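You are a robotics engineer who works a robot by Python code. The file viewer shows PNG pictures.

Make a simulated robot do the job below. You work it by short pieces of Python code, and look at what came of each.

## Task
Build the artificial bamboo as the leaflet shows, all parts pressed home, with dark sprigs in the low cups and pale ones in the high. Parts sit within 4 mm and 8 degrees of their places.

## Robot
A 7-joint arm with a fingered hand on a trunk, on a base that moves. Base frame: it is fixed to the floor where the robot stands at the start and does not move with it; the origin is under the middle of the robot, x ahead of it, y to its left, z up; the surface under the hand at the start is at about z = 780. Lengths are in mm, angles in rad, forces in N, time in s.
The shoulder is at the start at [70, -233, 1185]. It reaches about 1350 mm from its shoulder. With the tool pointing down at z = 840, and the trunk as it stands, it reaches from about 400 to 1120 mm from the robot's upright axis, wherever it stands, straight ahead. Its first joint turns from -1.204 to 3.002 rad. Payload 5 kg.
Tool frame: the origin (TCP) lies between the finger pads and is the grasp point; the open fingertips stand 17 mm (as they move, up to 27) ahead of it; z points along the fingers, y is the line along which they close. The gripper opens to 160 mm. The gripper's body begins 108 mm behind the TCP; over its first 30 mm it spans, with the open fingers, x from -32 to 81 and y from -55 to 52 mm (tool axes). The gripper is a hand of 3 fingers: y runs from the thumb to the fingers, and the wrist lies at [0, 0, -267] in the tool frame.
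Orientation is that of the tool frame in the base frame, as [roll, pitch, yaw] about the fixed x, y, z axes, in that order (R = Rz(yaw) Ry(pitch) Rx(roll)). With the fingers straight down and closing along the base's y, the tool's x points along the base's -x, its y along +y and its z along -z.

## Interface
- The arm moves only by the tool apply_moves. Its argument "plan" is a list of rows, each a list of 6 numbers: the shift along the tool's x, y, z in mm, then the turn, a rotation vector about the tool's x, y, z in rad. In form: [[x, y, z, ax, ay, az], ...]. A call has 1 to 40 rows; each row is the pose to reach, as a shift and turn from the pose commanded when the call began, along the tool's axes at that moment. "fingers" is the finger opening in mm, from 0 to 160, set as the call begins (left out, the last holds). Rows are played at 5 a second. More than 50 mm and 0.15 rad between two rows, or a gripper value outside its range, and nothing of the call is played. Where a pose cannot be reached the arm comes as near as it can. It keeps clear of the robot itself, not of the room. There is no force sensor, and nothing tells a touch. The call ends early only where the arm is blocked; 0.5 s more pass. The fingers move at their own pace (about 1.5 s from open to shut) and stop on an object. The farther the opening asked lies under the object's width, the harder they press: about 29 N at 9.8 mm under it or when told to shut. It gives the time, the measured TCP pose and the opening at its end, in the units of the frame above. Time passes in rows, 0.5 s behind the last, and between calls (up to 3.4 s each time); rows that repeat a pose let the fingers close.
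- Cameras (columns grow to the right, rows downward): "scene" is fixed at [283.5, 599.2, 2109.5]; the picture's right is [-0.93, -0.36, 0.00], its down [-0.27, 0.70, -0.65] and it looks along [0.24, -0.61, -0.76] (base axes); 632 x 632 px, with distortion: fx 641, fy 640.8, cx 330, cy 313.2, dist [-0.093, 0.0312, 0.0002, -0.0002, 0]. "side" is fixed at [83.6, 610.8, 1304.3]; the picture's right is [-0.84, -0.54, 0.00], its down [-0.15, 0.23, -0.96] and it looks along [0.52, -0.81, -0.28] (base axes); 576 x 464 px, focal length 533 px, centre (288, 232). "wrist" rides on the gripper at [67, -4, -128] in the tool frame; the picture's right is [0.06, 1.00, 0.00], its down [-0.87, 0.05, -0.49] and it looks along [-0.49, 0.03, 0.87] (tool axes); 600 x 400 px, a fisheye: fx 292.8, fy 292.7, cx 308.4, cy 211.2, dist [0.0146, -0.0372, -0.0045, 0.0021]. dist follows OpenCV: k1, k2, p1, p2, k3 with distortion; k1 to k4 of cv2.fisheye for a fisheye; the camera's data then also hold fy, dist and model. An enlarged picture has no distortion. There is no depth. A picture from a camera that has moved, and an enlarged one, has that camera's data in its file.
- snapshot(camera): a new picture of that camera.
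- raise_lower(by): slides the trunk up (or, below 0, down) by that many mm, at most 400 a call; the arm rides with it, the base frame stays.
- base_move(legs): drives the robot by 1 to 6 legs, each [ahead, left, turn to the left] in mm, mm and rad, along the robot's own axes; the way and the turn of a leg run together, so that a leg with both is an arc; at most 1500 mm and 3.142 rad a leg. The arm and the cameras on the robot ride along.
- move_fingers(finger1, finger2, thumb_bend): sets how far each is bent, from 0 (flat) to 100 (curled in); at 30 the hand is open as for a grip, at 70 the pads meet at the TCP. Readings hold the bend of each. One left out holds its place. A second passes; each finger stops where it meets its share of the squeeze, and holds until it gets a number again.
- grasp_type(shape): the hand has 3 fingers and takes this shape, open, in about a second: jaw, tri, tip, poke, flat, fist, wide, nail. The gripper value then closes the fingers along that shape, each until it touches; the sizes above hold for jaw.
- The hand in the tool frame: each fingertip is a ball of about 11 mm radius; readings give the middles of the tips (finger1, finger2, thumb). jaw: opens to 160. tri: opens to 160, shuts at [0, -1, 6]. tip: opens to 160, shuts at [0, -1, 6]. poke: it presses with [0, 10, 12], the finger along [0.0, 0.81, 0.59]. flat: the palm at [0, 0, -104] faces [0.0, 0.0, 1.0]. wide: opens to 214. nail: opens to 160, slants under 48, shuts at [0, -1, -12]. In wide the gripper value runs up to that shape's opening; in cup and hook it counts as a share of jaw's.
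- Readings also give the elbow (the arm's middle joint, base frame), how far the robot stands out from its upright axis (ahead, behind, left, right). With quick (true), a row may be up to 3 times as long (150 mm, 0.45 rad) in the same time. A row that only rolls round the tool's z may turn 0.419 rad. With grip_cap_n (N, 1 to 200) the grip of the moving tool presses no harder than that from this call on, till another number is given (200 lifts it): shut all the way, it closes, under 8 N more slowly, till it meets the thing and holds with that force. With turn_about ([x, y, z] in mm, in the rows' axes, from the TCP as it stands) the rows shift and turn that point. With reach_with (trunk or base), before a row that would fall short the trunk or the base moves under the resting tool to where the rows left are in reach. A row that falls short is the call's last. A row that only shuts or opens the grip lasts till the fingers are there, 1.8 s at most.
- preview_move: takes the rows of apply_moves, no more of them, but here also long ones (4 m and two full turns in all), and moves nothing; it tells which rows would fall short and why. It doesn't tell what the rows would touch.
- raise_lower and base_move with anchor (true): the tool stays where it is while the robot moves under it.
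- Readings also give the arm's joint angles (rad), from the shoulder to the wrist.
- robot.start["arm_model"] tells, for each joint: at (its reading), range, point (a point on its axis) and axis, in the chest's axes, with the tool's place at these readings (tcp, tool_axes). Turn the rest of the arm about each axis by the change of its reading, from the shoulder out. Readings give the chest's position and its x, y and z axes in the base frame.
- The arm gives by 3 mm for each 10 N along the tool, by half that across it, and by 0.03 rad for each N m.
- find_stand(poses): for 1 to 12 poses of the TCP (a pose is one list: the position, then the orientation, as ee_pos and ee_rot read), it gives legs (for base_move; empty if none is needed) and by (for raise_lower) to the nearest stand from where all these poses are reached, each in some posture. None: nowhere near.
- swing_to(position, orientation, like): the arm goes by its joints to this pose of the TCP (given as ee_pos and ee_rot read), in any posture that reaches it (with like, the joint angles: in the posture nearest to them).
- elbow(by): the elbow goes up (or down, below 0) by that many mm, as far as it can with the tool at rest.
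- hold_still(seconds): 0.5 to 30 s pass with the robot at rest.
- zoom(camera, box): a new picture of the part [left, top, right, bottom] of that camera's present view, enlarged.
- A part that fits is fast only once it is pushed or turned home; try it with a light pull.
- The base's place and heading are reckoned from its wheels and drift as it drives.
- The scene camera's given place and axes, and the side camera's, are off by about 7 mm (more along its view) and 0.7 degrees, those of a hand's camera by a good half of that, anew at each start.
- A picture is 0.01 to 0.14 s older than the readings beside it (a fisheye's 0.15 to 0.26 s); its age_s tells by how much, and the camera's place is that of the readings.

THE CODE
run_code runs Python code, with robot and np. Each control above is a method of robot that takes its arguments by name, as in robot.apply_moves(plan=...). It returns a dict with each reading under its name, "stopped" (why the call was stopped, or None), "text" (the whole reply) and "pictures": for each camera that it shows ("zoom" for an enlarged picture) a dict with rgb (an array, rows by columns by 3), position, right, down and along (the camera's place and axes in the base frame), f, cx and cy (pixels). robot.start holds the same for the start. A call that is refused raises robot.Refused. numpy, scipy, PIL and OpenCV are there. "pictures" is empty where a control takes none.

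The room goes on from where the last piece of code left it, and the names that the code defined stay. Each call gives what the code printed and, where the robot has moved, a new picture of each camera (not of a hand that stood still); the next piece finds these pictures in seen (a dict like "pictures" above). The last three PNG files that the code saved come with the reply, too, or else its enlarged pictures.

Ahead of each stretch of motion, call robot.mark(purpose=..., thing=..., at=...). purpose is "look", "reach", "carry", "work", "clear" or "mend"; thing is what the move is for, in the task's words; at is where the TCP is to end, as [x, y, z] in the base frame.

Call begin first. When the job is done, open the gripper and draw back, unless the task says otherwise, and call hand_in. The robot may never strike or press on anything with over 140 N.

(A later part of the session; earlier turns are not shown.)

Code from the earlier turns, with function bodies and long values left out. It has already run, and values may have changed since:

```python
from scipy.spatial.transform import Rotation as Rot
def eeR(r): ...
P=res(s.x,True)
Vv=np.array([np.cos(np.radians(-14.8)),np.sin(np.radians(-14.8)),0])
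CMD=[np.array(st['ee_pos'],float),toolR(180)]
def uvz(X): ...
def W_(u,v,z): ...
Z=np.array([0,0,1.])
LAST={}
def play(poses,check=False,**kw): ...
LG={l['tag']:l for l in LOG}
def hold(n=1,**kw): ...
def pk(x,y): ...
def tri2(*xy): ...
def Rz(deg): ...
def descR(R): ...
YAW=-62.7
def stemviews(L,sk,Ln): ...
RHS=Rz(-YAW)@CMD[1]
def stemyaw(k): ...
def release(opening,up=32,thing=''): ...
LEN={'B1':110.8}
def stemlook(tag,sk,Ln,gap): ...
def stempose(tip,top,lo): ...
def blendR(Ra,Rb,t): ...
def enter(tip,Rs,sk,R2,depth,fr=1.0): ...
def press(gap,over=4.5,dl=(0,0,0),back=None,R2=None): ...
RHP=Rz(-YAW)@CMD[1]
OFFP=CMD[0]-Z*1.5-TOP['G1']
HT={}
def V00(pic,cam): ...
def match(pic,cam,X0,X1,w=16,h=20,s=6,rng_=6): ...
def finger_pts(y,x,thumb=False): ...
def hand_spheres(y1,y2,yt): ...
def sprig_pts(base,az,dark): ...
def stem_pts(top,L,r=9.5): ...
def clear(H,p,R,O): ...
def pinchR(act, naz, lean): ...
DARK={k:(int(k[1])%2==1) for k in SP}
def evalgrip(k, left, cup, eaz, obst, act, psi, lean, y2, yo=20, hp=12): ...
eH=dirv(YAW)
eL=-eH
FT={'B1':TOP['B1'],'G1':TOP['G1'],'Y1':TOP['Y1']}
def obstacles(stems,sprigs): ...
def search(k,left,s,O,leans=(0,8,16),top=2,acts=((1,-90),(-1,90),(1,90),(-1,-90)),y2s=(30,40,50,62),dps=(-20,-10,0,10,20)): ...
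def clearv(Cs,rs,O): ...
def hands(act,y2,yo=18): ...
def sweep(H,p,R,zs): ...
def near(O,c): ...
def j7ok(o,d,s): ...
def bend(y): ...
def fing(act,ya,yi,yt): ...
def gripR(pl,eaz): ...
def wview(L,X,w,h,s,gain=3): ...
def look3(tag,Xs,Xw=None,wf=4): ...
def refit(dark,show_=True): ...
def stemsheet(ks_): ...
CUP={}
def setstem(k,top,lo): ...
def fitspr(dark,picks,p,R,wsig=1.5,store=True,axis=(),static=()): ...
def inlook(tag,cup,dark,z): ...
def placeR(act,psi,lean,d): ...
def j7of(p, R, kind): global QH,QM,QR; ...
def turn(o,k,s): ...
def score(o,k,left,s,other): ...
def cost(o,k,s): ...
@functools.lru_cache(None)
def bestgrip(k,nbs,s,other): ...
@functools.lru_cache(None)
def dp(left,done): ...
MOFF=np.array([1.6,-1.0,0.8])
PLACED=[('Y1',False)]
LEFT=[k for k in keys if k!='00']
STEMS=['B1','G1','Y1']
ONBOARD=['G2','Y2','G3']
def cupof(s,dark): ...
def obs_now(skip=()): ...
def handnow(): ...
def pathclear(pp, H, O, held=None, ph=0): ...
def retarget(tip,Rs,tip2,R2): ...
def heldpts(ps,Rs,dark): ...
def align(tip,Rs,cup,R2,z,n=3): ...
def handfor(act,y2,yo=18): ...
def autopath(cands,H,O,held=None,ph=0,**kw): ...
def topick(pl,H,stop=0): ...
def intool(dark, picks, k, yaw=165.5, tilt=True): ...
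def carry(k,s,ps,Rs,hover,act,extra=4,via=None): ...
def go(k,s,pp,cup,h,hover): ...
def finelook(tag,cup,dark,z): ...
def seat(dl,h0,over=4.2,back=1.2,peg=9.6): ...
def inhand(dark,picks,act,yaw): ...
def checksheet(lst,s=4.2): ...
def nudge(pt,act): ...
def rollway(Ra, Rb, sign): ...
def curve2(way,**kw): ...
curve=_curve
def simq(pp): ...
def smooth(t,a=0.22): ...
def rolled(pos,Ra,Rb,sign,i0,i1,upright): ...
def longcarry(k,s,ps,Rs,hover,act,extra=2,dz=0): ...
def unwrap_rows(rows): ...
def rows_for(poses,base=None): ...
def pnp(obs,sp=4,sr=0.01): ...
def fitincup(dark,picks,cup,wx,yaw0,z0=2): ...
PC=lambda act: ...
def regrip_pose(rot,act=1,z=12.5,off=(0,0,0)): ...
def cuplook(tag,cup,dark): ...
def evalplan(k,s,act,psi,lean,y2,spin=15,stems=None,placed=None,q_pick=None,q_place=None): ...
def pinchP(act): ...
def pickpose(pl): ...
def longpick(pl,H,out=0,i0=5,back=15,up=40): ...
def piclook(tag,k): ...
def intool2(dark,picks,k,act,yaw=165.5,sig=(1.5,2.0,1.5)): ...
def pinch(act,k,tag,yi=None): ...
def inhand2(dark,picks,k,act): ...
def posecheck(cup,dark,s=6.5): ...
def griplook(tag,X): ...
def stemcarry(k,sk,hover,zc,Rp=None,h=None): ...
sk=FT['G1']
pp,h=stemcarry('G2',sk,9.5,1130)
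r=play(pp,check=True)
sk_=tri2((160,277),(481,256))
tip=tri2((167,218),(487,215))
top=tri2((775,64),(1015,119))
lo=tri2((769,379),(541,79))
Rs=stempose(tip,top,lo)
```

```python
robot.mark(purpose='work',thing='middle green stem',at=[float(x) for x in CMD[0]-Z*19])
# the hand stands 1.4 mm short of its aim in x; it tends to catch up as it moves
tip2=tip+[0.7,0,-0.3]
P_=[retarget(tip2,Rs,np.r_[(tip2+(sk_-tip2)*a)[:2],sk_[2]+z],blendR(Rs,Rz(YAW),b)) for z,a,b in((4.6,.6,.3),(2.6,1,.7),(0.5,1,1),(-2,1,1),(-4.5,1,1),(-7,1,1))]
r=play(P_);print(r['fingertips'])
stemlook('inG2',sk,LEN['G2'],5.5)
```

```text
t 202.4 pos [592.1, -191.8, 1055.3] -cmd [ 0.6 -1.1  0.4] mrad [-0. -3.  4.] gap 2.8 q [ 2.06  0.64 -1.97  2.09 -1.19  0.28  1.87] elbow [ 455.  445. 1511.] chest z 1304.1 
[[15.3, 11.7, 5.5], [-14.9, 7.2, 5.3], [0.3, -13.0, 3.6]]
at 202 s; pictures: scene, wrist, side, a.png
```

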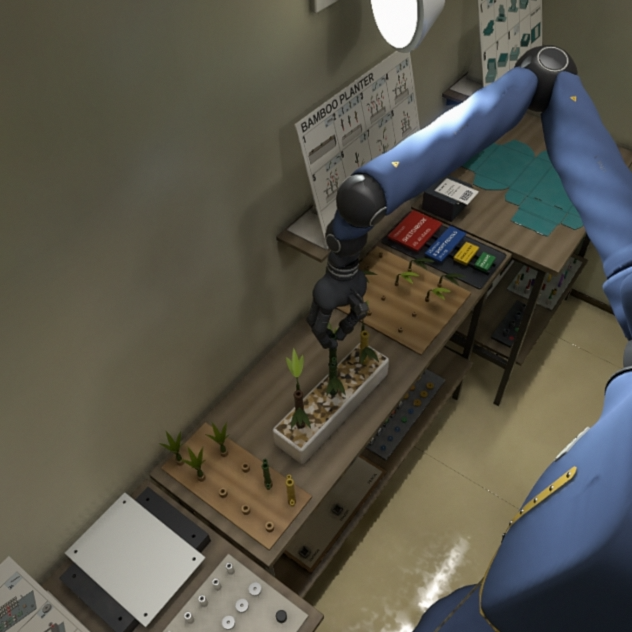

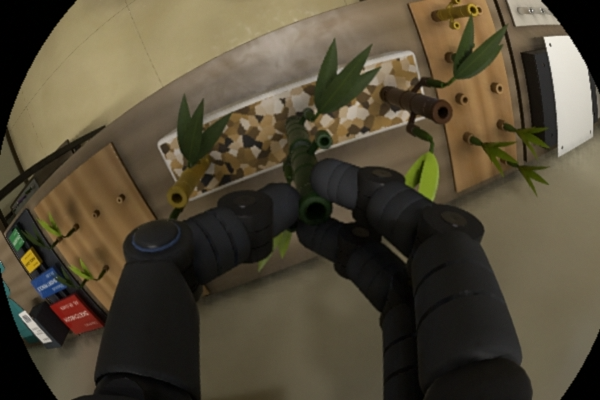

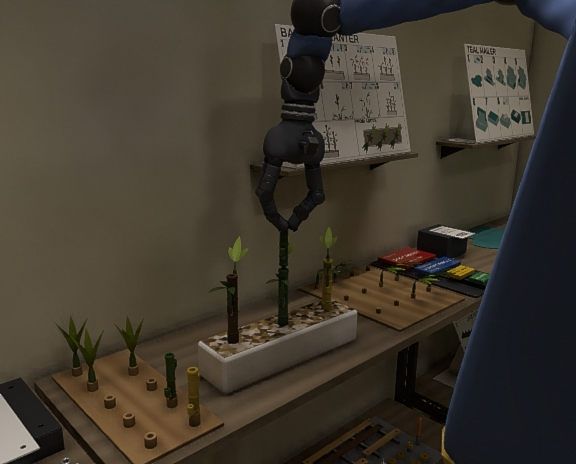

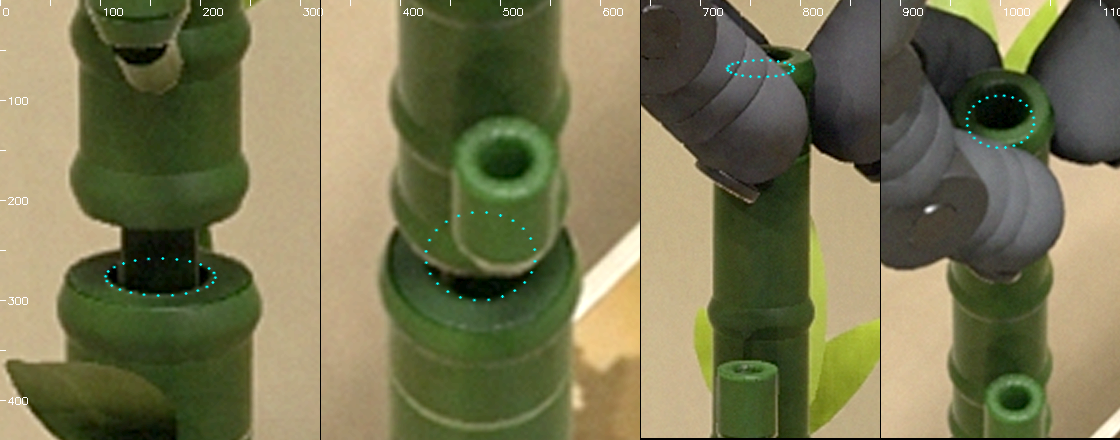

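```python
top=tri2((763,54),(1004,107));lo=tri2((747,369),(505,156));print(top-sk_,descR(stempose(sk_,top,lo)))
r=press(7.0,over=4.5,dl=(0,0.3,0),back=1.0);print(r['fingertips'])
stemlook('prG2',sk,LEN['G2'],0)
```

```text
tri [ 594.83 -187.22 1060.86] res mm [0.19, 0.19]
   tri [ 584.15 -165.75 1013.71] res mm [0.09, 0.09]
   length 94.1 yaw -62.9 tilt (x,y) deg [ 0.  -0.8]
[ 0.07 -1.29 94.08] yaw -62.9 tilt (x,y) deg [ 0.  -0.8]
t 204.5 pos [591.4, -190.3, 1047.8] -cmd [-0.1  0.1 -1.1] mrad [ 0. -1.  7.] gap 2.3 q [ 2.05  0.64 -1.98  2.09 -1.18  0.27  1.87] elbow [ 455.  449. 1512.] chest z 1304.3 
[[15.3, 12.7, 5.7], [-15.6, 4.2, 5.2], [0.0, -11.9, 4.0]]
at 204 s; pictures: scene, wrist, side, a.png
```

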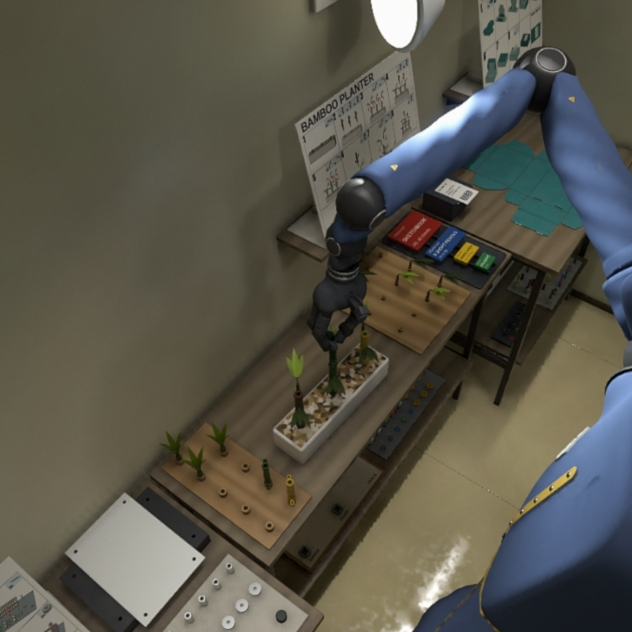

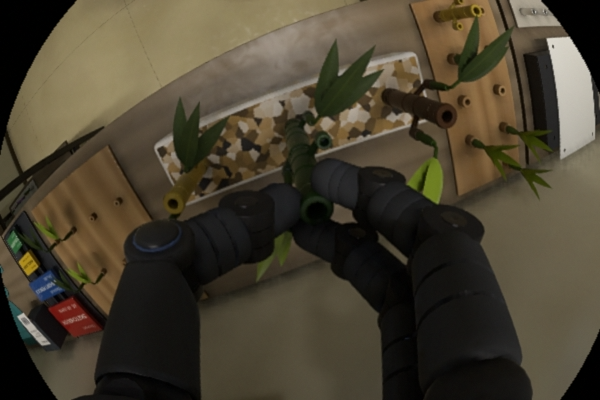

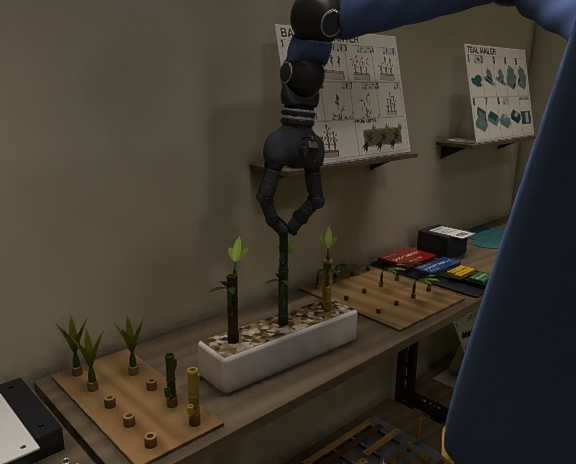

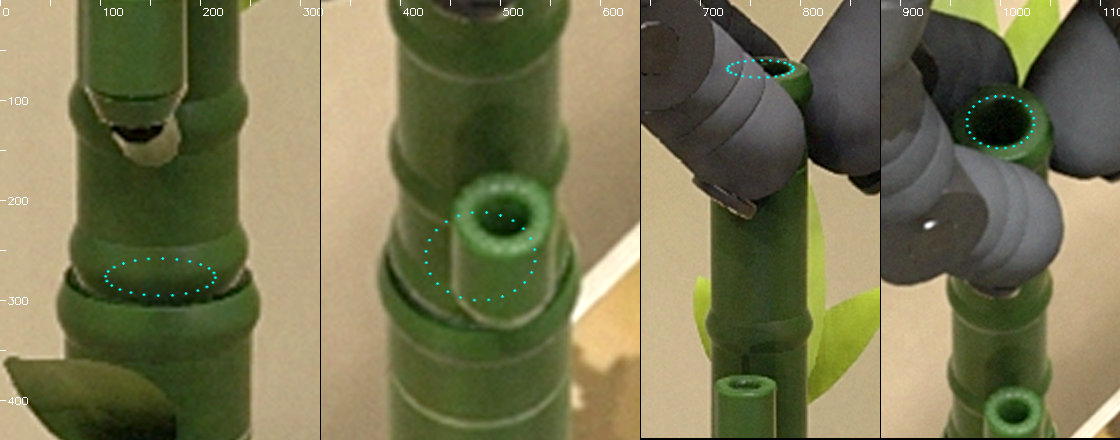

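```python
STEMS.append('G2');FT['G2']=np.array([594.8,-186.0,1053.5]);CUP['G2',True]=FT['G2']+eL*24-Z*47.3;CUP['G2',False]=FT['G2']+eH*24-Z*23.4
k='Y2';Rg=Rz(-59.7)@RHS;g=P[k]-MOFF-Rg@[0,3,-5.5];H=hand_spheres(33.5,33.5,34.5);O=obs_now([k]);c=CMD[0].copy();R=CMD[1]
cands=[]
for up in(35,45):
    for fr in(0.75,0.9,1.0):
        way=[(c+Z*up,R),(np.r_[(c[:2]*(1-fr)+g[:2]*fr),c[2]+up-25],blendR(R,Rg,0.8)),(g+Z*55,Rg),(g,Rg)];cands.append((way,[22,80,30]))
pp,m=autopath(cands,H,O,v0=3,vend=3);pp=[(c,R)]*2+pp;simq(pp);print([round(clear(H,p+MOFF,R_,O),1) for p,R_ in pp]);assert m>5
robot.mark(purpose='reach',thing='short yellow stem',at=[float(x) for x in g])
r=play(pp,check=True,fingers=45);print(r['fingertips'])
L=griplook('pre'+k,P[k]-Z*12);print('top in tool',eeR(r).T@(P[k]-np.array(r['ee_pos'])-MOFF))
```

```text
rows 15 hand 9.4 at 8 env 132 at 0
sim end q [ 1.8   0.13 -1.99  1.97 -1.07  0.03  2.14] min margin 0.27 arm clearance 60
[13.1, 13.1, 14.4, 23.7, 21.3, 16.9, 33.7, 67.0, 50.0, 36.8, 9.4, 9.6, 14.9, 16.4, 18.1, 11.6, 9.5]
t 209.5 pos [585.4, 72.0, 879.2] -cmd [ 0.2 -0.4  0.8] mrad [3. 1. 2.] gap 46.7 q [ 1.8   0.13 -1.99  1.98 -1.07  0.02  2.15] elbow [ 189.  574. 1422.] chest z 1305.5 
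[[15.2, 33.3, 6.9], [-15.0, 32.9, 6.4], [-0.3, -35.4, 3.9]]
top in tool [ 0.38  3.21 -4.67]
at 210 s; pictures: scene, wrist, side, a.png
```

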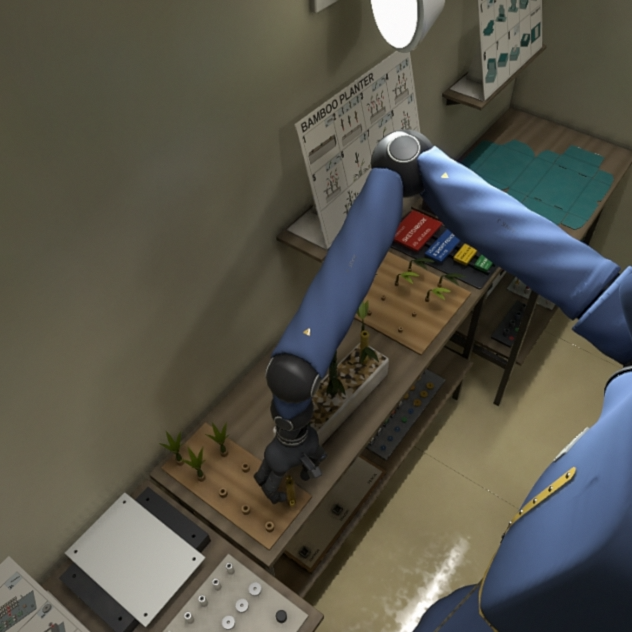

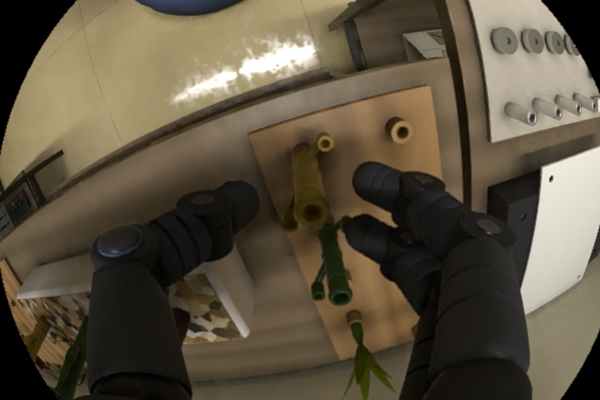

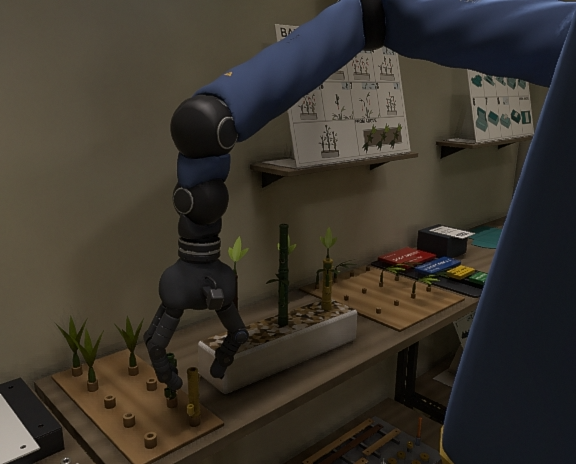

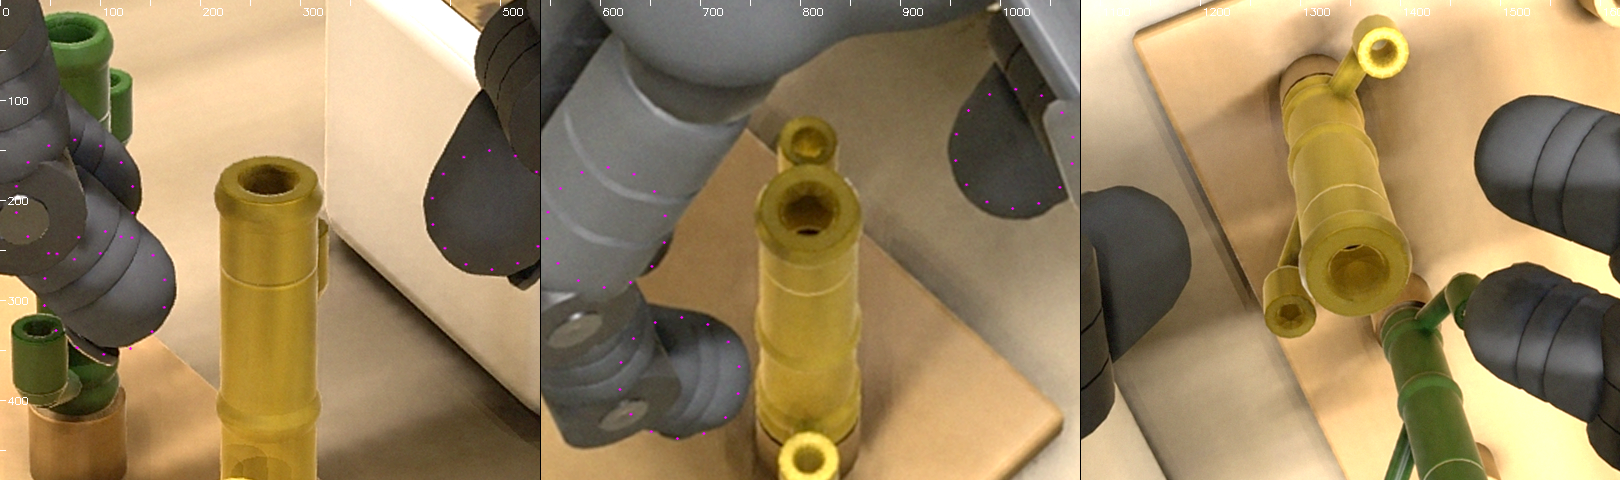

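```python
r=hold(1,fingers=0,grip_cap_n=14);print(r['fingertips'])
L=griplook('grip'+k,P[k]-Z*12)
sk=FT['Y1'];Ln=LEN[k];Rp=Rz(1.5)@LG['prG2']['cmd'][1];h=LG['prG2']['cmd'][0]-Z*1.5-FT['G2']+sk+Z*(Ln+13.5+6)
c=CMD[0].copy();R=CMD[1];H=handnow();O=obs_now([k])
A=np.vstack([stem_pts(P[k],Ln,8.5),[np.r_[P[k]-Z*(Ln+z),4] for z in(0,5,9)]]);held=np.c_[(A[:,:3]-c-MOFF)@R,A[:,3]]
cands=[]
for zc in(1110,1125,1140,1165):
    for side_ in(0,30,55):
        for f0 in(0.05,0.2):
            m1=np.r_[c[:2]+(h-c)[:2]*f0,zc-5]-Vv*side_*0.7;m2=np.r_[c[:2]+(h-c)[:2]*0.72,zc]-Vv*side_
            way=[(c+Z*30,R),(m1,blendR(R,Rp,0.3)),(m2,blendR(R,Rp,0.8)),(np.r_[h[:2],zc-8],Rp),(h,Rp)];cands.append((way,[20,90,50,35]))
def autopath2(cands,H,O,held,ph,cap,**kw):
    import io,contextlib
    best=None
    for way,rad in cands:
        pp=curve(way,rad=rad,wmax=0.145,**kw)
        if len(pp)>40: continue
        with contextlib.redirect_stdout(io.StringIO()): m=pathclear(pp,H,O,held,ph)
        sc=min(m,cap)*2-len(pp)
        if best is None or sc>best[0]: best=(sc,pp)
    return best[1],pathclear(best[1],H,O,held,ph)
pp,m=autopath2(cands,H,O,held,5,16,v0=3,vend=3);simq(pp);print([round(clear(held,p+MOFF,R_,O),1) for p,R_ in pp]);print([p.round().tolist() for p,_ in pp])
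```

```text
t 211.8 pos [585.7, 71.9, 879.5] -cmd [ 0.5 -0.5  1.1] mrad [ 5. -2.  3.] gap 2.4 q [ 1.8   0.13 -1.99  1.98 -1.07  0.02  2.15] elbow [ 189.  574. 1422.] chest z 1305.5 
[[15.5, 8.6, 6.0], [-15.3, 9.7, 6.0], [0.3, -13.7, 4.1]]
rows 19 hand 11.0 at 0 env 87 at 17 held 32.8 at 16
sim end q [ 2.08  0.84 -2.01  2.1  -1.25  0.28  1.65] min margin 0.18 arm clearance 63
[38.8, 39.9, 53.7, 40.5, 36.2, 45.9, 43.5, 46.0, 60.8, 47.7, 50.6, 59.0, 43.9, 48.8, 57.7, 42.5, 23.3, 9.7, 3.6]
[[585.0, 72.0, 888.0], [584.0, 72.0, 908.0], [579.0, 71.0, 940.0], [571.0, 69.0, 982.0], [562.0, 67.0, 1026.0], [554.0, 57.0, 1063.0], [546.0, 36.0, 1089.0], [538.0, 4.0, 1103.0], [532.0, -40.0, 1107.0], [525.0, -84.0, 1108.0], [519.0, -128.0, 1109.0], [517.0, -172.0, 1109.0], [525.0, -214.0, 1108.0], [537.0, -248.0, 1105.0], [547.0, -275.0, 1103.0], [554.0, -292.0, 1092.0], [556.0, -299.0, 1073.0], [556.0, -299.0, 1060.0], [556.0, -299.0, 1054.0]]
at 212 s; pictures: scene, wrist, side, a.png
```

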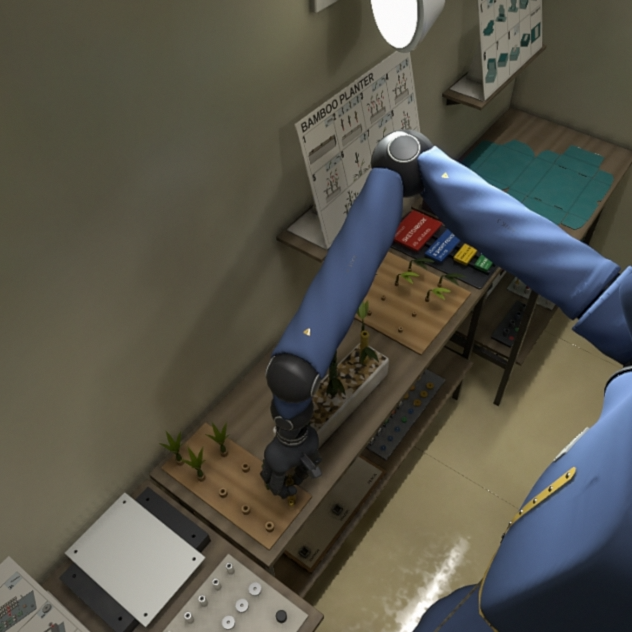

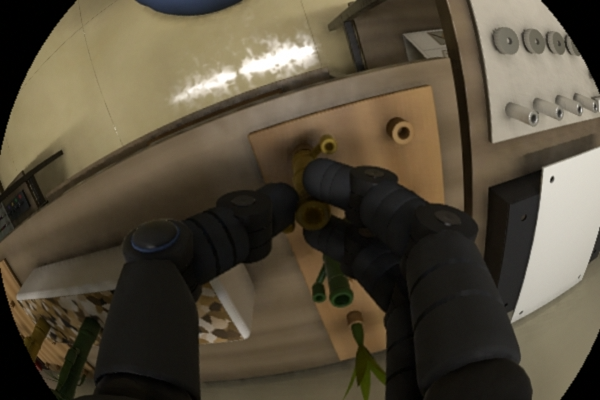

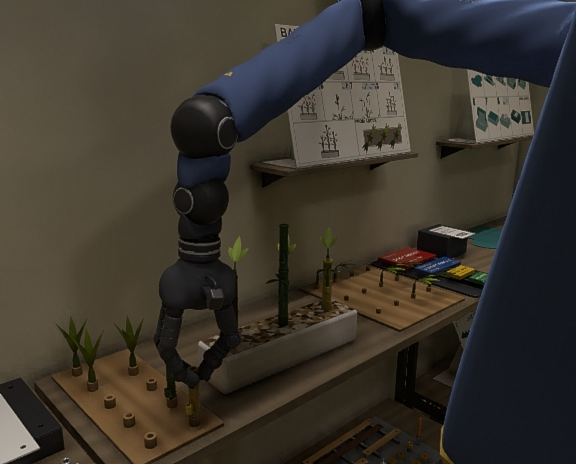

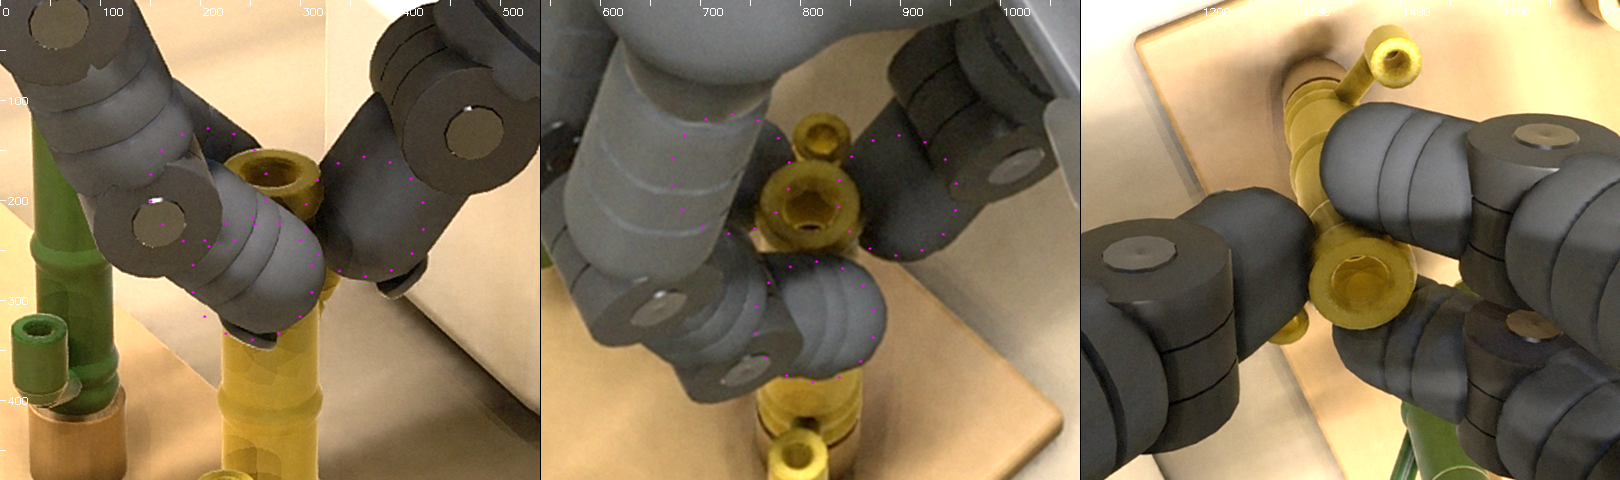

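```python
sn=robot.snapshot(camera='wrist');print({k_:v for k_,v in sn.items() if k_ not in('pictures','text')})
pv=robot.preview_move(plan=[[0,0,0,0,0,0]]);print(pv['text'])
T=np.array(pv[[k_ for k_ in pv if 'fingertips' in k_][0]]);print((T-CMD[0])@CMD[1])
L=griplook('grip2'+k,P[k]-Z*12)
```

```text
{'stopped': None, 'taken': ''}
every row is in reach
fingertips at the last pose, as now bent (base frame): [[578.0, 88.0, 873.0], [603.0, 72.0, 873.0], [577.0, 61.0, 874.0]]
[[ 14.78   8.41   5.95]
 [-14.89   9.34   5.99]
 [  0.34 -14.32   3.5 ]]
at 212 s; pictures: scene, wrist, side, a.png
```

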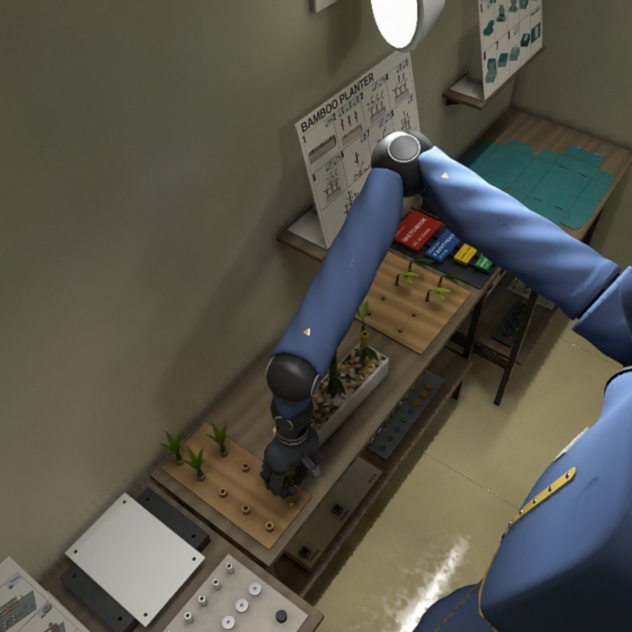

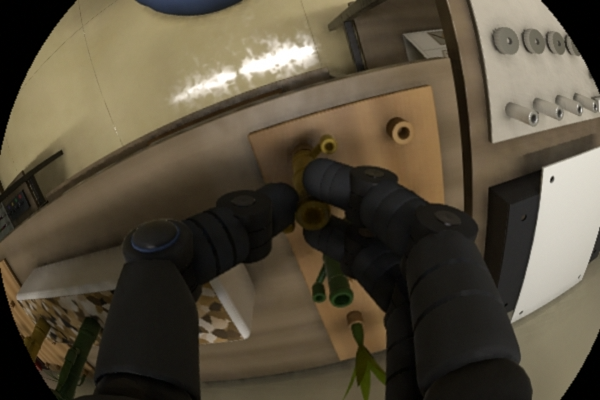

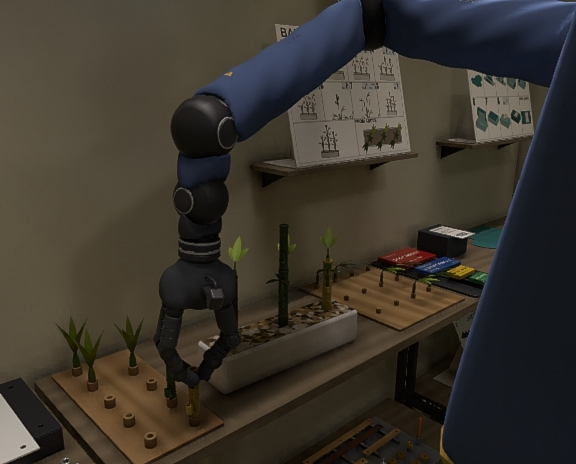

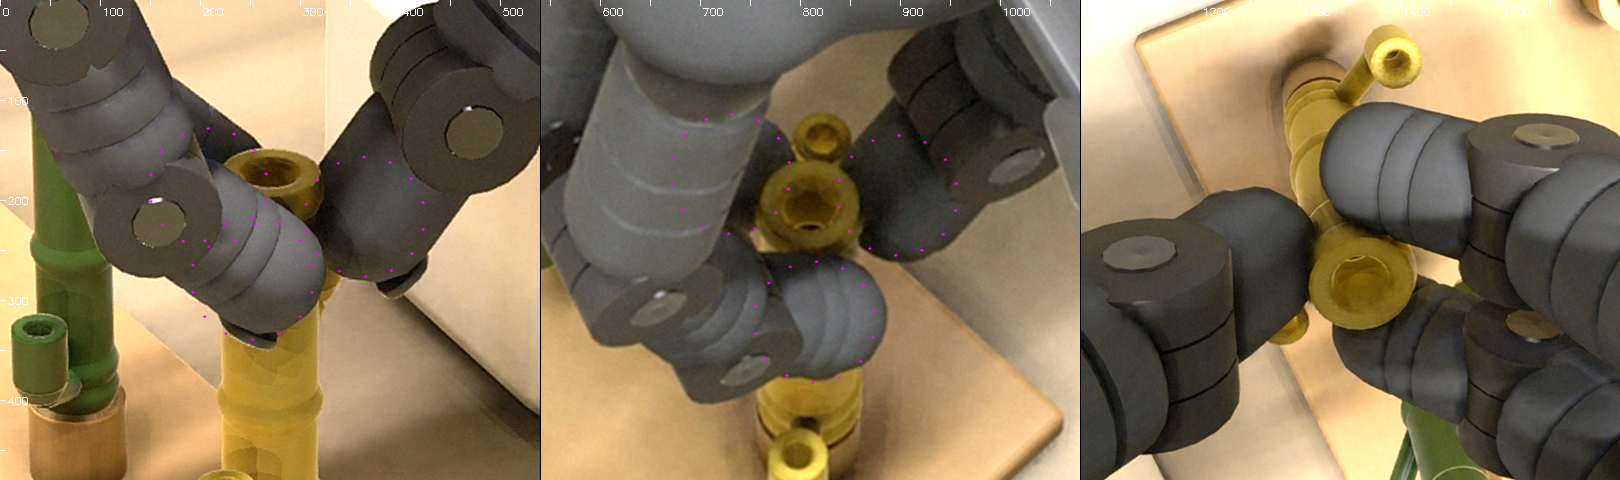

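```python
robot.mark(purpose='carry',thing='short yellow stem',at=[float(x) for x in h-Z*20])
r=play(pp,check=True);print(r['fingertips']);ONBOARD.remove('Y2')
stemlook('hovY2',sk,LEN['Y2'],21)
```

```text
t 216.1 pos [555.7, -299.0, 1054.7] -cmd [-0.6 -0.1  0.9] mrad [1. 4. 4.] gap 2.6 q [ 2.14  0.82 -2.08  2.11 -1.2   0.3   1.67] elbow [ 536.  372. 1508.] chest z 1302.6 
[[15.3, 7.7, 6.2], [-15.3, 9.7, 6.0], [0.0, -13.5, 3.8]]
at 216 s; pictures: scene, wrist, side, a.png
```

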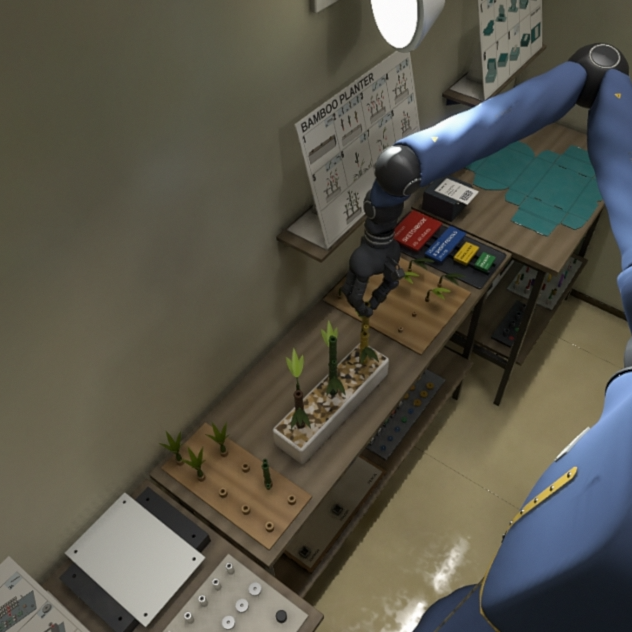

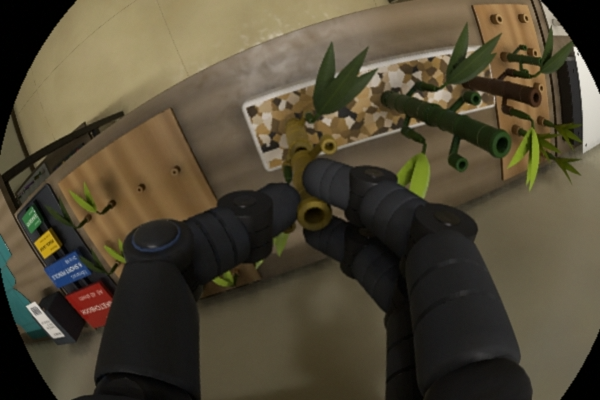

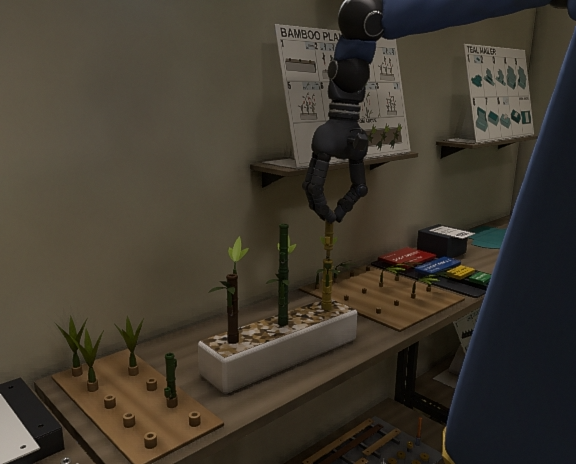

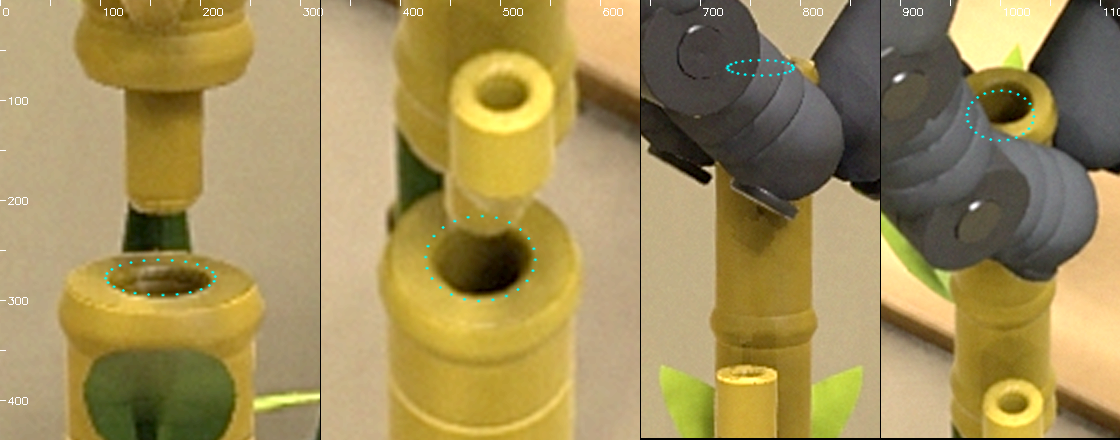

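```python
sk_=tri2((161,279),(481,258));tip=tri2((164,204),(485,209));top=tri2((766,67),(1005,102));lo=tri2((747,373),(504,92))
Rs=stempose(tip,top,lo);print(tip-sk_,top-lo)
```

```text
tri [ 559.6  -294.77  961.4 ] res mm [0.02, 0.02]
   tri [ 559.17 -294.66  969.42] res mm [0.05, 0.05]
   tri [ 560.06 -297.97 1060.7 ] res mm [0.23, 0.23]
   tri [ 550.52 -273.07 1015.45] res mm [0.1, 0.1]
   length 91.4 yaw -68.6 tilt (x,y) deg [ 0.6 -2.1]
[-0.43  0.11  8.02] [  9.54 -24.9   45.26]
at 216 s; pictures: none, as the robot has not moved
```

```python
robot.mark(purpose='work',thing='short yellow stem',at=[float(x) for x in CMD[0]-Z*20])
Rs=Rot.from_rotvec(np.cross(Rs[:,2],Z)*0.2).as_matrix()@Rs
tip2=tip+[0.3,0,-0.3]
P_=[retarget(tip2,Rs,np.r_[(tip2+(sk_-tip2)*a)[:2],sk_[2]+z],blendR(Rs,Rz(YAW),b)) for z,a,b in((5.8,.6,.3),(3,1,.7),(0.5,1,1),(-2,1,1),(-4.5,1,1),(-7,1,1))]
r=play(P_);print(r['fingertips'])
stemlook('inY2',sk,LEN['Y2'],5.5)
```

```text
t 217.6 pos [556.0, -297.9, 1039.2] -cmd [-0.  -1.1  0. ] mrad [-1.  1.  1.] gap 2.6 q [ 2.12  0.8  -2.09  2.12 -1.2   0.26  1.58] elbow [ 531.  384. 1504.] chest z 1302.6 
[[15.3, 7.7, 6.2], [-15.3, 9.7, 6.0], [0.0, -13.5, 3.8]]
at 218 s; pictures: scene, wrist, side, a.png
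```

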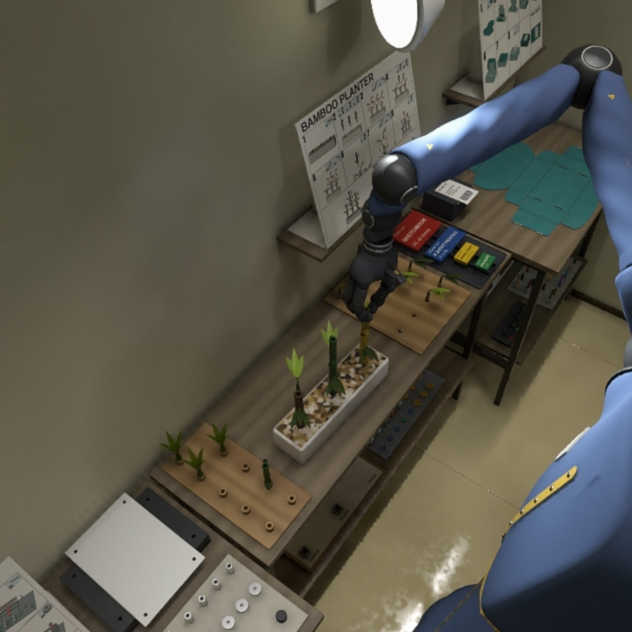

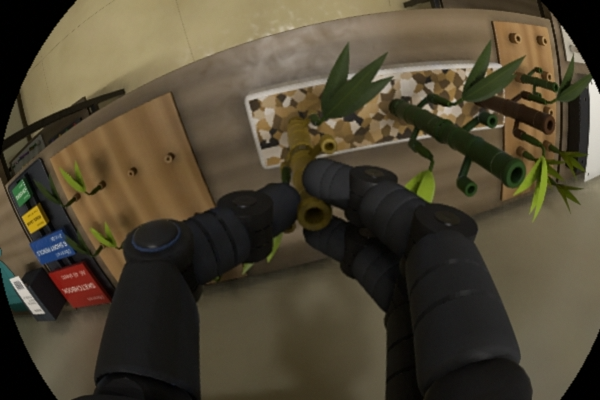

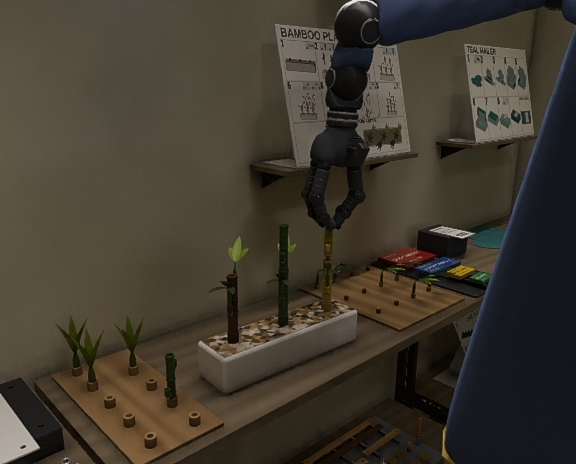

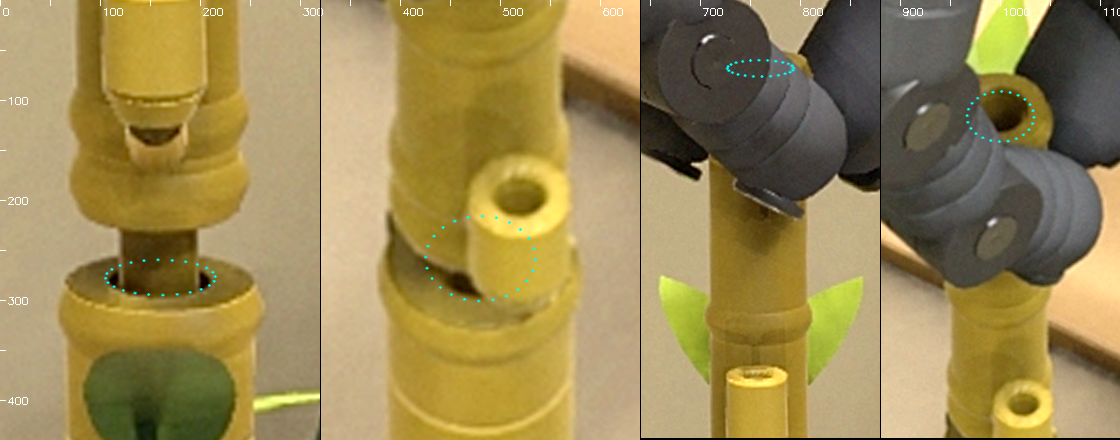

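```python
top=tri2((758,64),(999,112));lo=tri2((757,374),(520,196));print(top-sk_,descR(stempose(sk_,top,lo)))
r=press(6.5,over=4.5,dl=(0,0.5,0),back=1.0);print(r['fingertips'])
stemlook('prY2',sk,LEN['Y2'],0)
```

```text
tri [ 559.97 -294.74 1046.47] res mm [0.12, 0.12]
   tri [ 548.8  -273.15 1000.22] res mm [0.01, 0.01]
   length 85.1 yaw -63.1 tilt (x,y) deg [0.2 0. ]
[ 0.37  0.02 85.07] yaw -63.1 tilt (x,y) deg [0.2 0. ]
t 219.7 pos [556.1, -297.0, 1031.9] -cmd [ 0.1 -0.7 -1.8] mrad [-2.  1.  0.] gap 2.3 q [ 2.11  0.8  -2.09  2.12 -1.2   0.25  1.58] elbow [ 528.  387. 1499.] chest z 1302.5 
[[15.3, 7.7, 6.2], [-15.3, 9.7, 6.0], [0.0, -13.5, 3.8]]
at 220 s; pictures: scene, wrist, side, a.png
```

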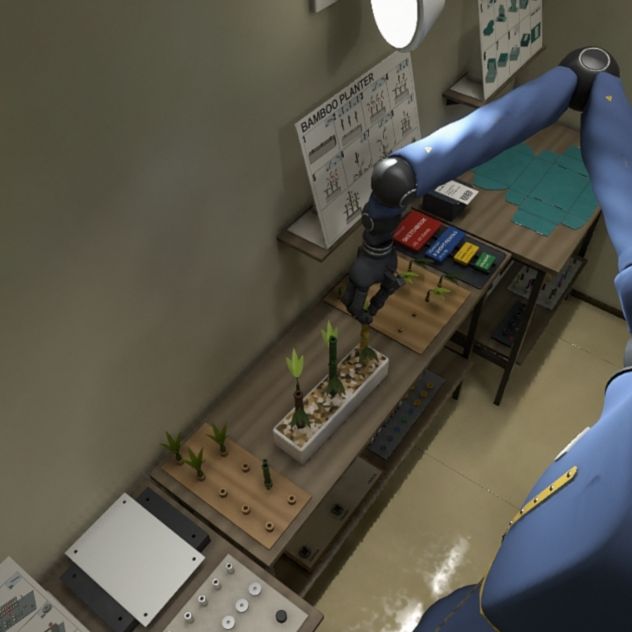

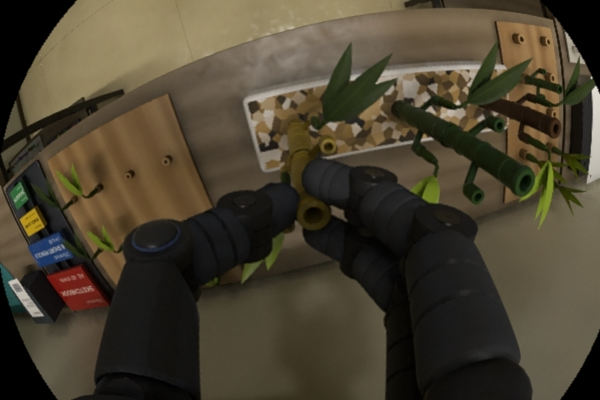

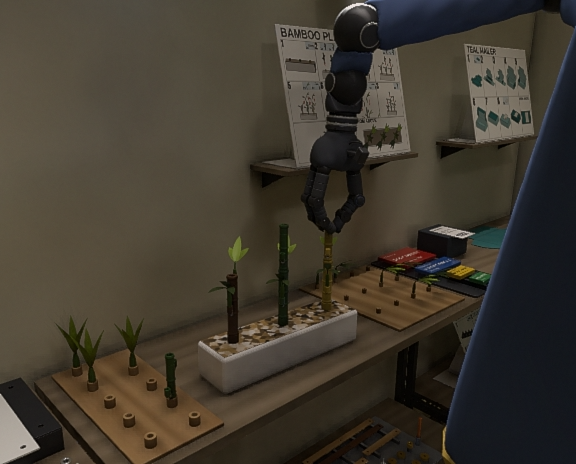

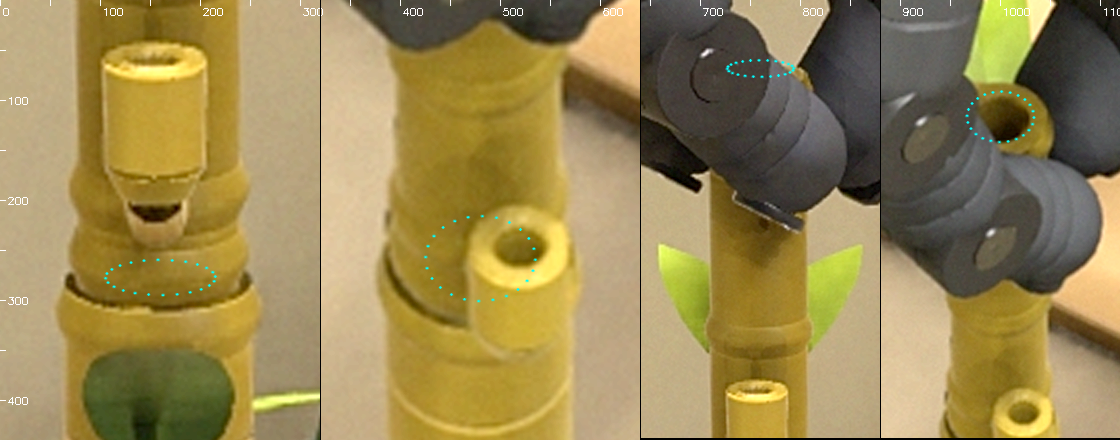

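```python
STEMS.append('Y2');top=tri2((758,71),(999,120));lo=tri2((154,59),(519,246));FT['Y2']=np.array([559.7,-294.7,1039.5]);setstem('Y2',FT['Y2'],lo);print(top,lo,cupof('Y2',0),cupof('Y2',1))
import io,contextlib
PL0=list(PLACED);LF0=list(LEFT)
seq=[('02','Y2',1,-56,0,38),('03','G2',-1,-124,0,46),('12','G2',-1,-124,16,46),('13','Y2',-1,-116,8,54)]
for k_,s_,a_,ps_,le_,y2_ in seq:
    print(k_,s_,DARK[k_]);evalplan(k_,s_,a_,ps_,le_,y2_);PLACED.append((s_,DARK[k_]));LEFT.remove(k_)
PLACED[:]=PL0;LEFT[:]=LF0
```

```text
tri [ 559.66 -294.   1040.  ] res mm [0.04, 0.04]
   tri [ 549.05 -273.53  991.98] res mm [0.05, 0.05]
Y2 yaw -63.3 r 23.7 dz 47.5
[ 559.66 -294.   1040.  ] [ 549.05 -273.53  991.98] [ 570.48 -316.14 1015.9 ] [ 549.05 -273.53  991.98]
02 Y2 False
act 1 psi -56 lean 0 y2 38 | pick nb 12.0 own 5.9 env 64 board 15 arm 56 j7 0.62 | place 1.8 open 8.9 env 52 arm 109 err 0 marg 0.26 [ 2.17  0.66 -2.22  2.04 -1.2   0.31 -0.72]
03 G2 True
act -1 psi -124 lean 0 y2 46 | pick nb 19.2 own 5.7 env 98 board 15 arm 92 j7 0.37 | place 2.8 open 9.7 env 169 arm 91 err 0 marg 0.34 [ 2.08  0.52 -2.07  2.14 -1.12  0.2   2.07]
12 G2 False
act -1 psi -124 lean 16 y2 46 | pick nb 9.3 own 5.5 env 62 board 3 arm 56 j7 0.52 | place 2.7 open 9.6 env 33 arm 71 err 0 marg 0.36 [ 2.03  0.66 -2.05  1.91 -1.1   0.52 -1.37]
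13 Y2 True
act -1 psi -116 lean 8 y2 54 | pick nb 62.3 own 7.8 env 31 board 9 arm 26 j7 0.21 | place 2.3 open 6.8 env 135 arm 132 err 0 marg 0.28 [ 2.14  0.64 -2.18  2.22 -1.19  0.08  1.84]
at 220 s; pictures: none, as the robot has not moved
```

```python
def topick2(pl,H,ups=(30,45,75),outs=(0,)):
    g,Rg=pickpose(pl);c=CMD[0].copy();R=CMD[1];cands=[];cu=uvz(c);gu=uvz(g);row=int(pl[0][0]);O=obs_now([pl[0]])
    own=np.vstack(sprig_pts(HT[pl[0]],165,DARK[pl[0]]));ap=g+Z*(45 if row==2 else 60)-Vv*(0,0,9)[row]
    for up in ups:
      for out in outs:
        a=c+Z*up+np.asarray(out)
        for um in(215,260):
            for vm in(500,540,590):
                for dz_ in(0,-25):
                    ap2=ap+Z*38-Vv*(8,25,75)[row]
                    way=[(a,R),(W_(max(cu[0]+60,um),vm,a[2]+dz_),blendR(R,Rg,0.55)),(ap2,Rg),(ap,Rg),(g,Rg)];cands.append((way,[min(30,up*0.6),70,30,18]))
    pp,m=autopath2(cands,H,O,None,0,9,v0=4,vend=3);simq(pp)
    print([round(clear(H,p+MOFF,R_,O),1) for p,R_ in pp],'own',[round(clear(H,p+MOFF,R_,own),1) for p,R_ in pp[-7:]]);return pp
k='02';s='Y2';act=1;pl=(k,s,0,0,1,-56,0,38)
for yo in(19,21): pp=topick2(pl,hand_spheres(yo,38,yo))
```

```text
rows 17 hand 3.8 at 0 env 63 at 13
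sim end q [ 1.93  1.1  -2.37  1.76 -1.08  0.14  0.67] min margin 0.18 arm clearance 58
[4.4, 10.5, 8.9, 9.0, 23.9, 49.4, 55.7, 72.3, 98.9, 77.5, 58.7, 46.6, 31.0, 14.9, 17.5, 12.2, 11.8] own [61.3, 46.3, 27.7, 9.6, 8.1, 6.8, 6.9]
rows 17 hand 5.8 at 0 env 63 at 13
sim end q [ 1.93  1.1  -2.37  1.76 -1.08  0.14  0.67] min margin 0.16 arm clearance 58
[6.3, 12.2, 12.4, 17.6, 39.4, 65.7, 68.3, 78.3, 103.2, 81.1, 60.6, 47.6, 31.8, 14.8, 17.4, 11.9, 11.4] own [63.2, 47.5, 28.4, 10.8, 9.8, 8.7, 8.8]
at 220 s; pictures: none, as the robot has not moved
```

```python
pp=topick2(pl,hand_spheres(20,38,20))
robot.mark(purpose='clear',thing='short yellow stem',at=[float(x) for x in CMD[0]+Z*30])
r=fing(1,20.5,38,20)
robot.mark(purpose='reach',thing='pale sprig',at=[float(x) for x in pp[-1][0]])
r=play(pp,check=True);print(r['fingertips'])
L=piclook('pre'+k,k)
```

```text
rows 17 hand 4.8 at 0 env 63 at 13
sim end q [ 1.93  1.1  -2.37  1.76 -1.08  0.14  0.67] min margin 0.16 arm clearance 58
[5.4, 11.7, 12.4, 17.6, 39.4, 65.7, 68.3, 78.3, 103.2, 81.3, 60.6, 47.3, 31.4, 14.8, 17.4, 12.0, 11.6] own [63.3, 47.1, 27.9, 10.1, 8.9, 7.7, 7.8]
tips [[15.4, 19.7, 6.5], [-14.5, 28.0, 6.0], [0.0, -22.3, 3.4]] [65.0, 61.0, 65.0] 30.2 None
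t 225.3 pos [488.7, -602.9, 817.9] -cmd [ 1.7 -0.8 -0.3] mrad [ 4.  1. -2.] gap 30.1 q [ 1.81  1.14 -2.17  1.75 -1.18  0.09  0.65] elbow [ 645.  280. 1344.] chest z 1303.8 
[[15.4, 19.7, 6.5], [-15.4, 40.2, 5.8], [0.0, -22.3, 3.4]]
at 225 s; pictures: scene, wrist, side, a.png
```

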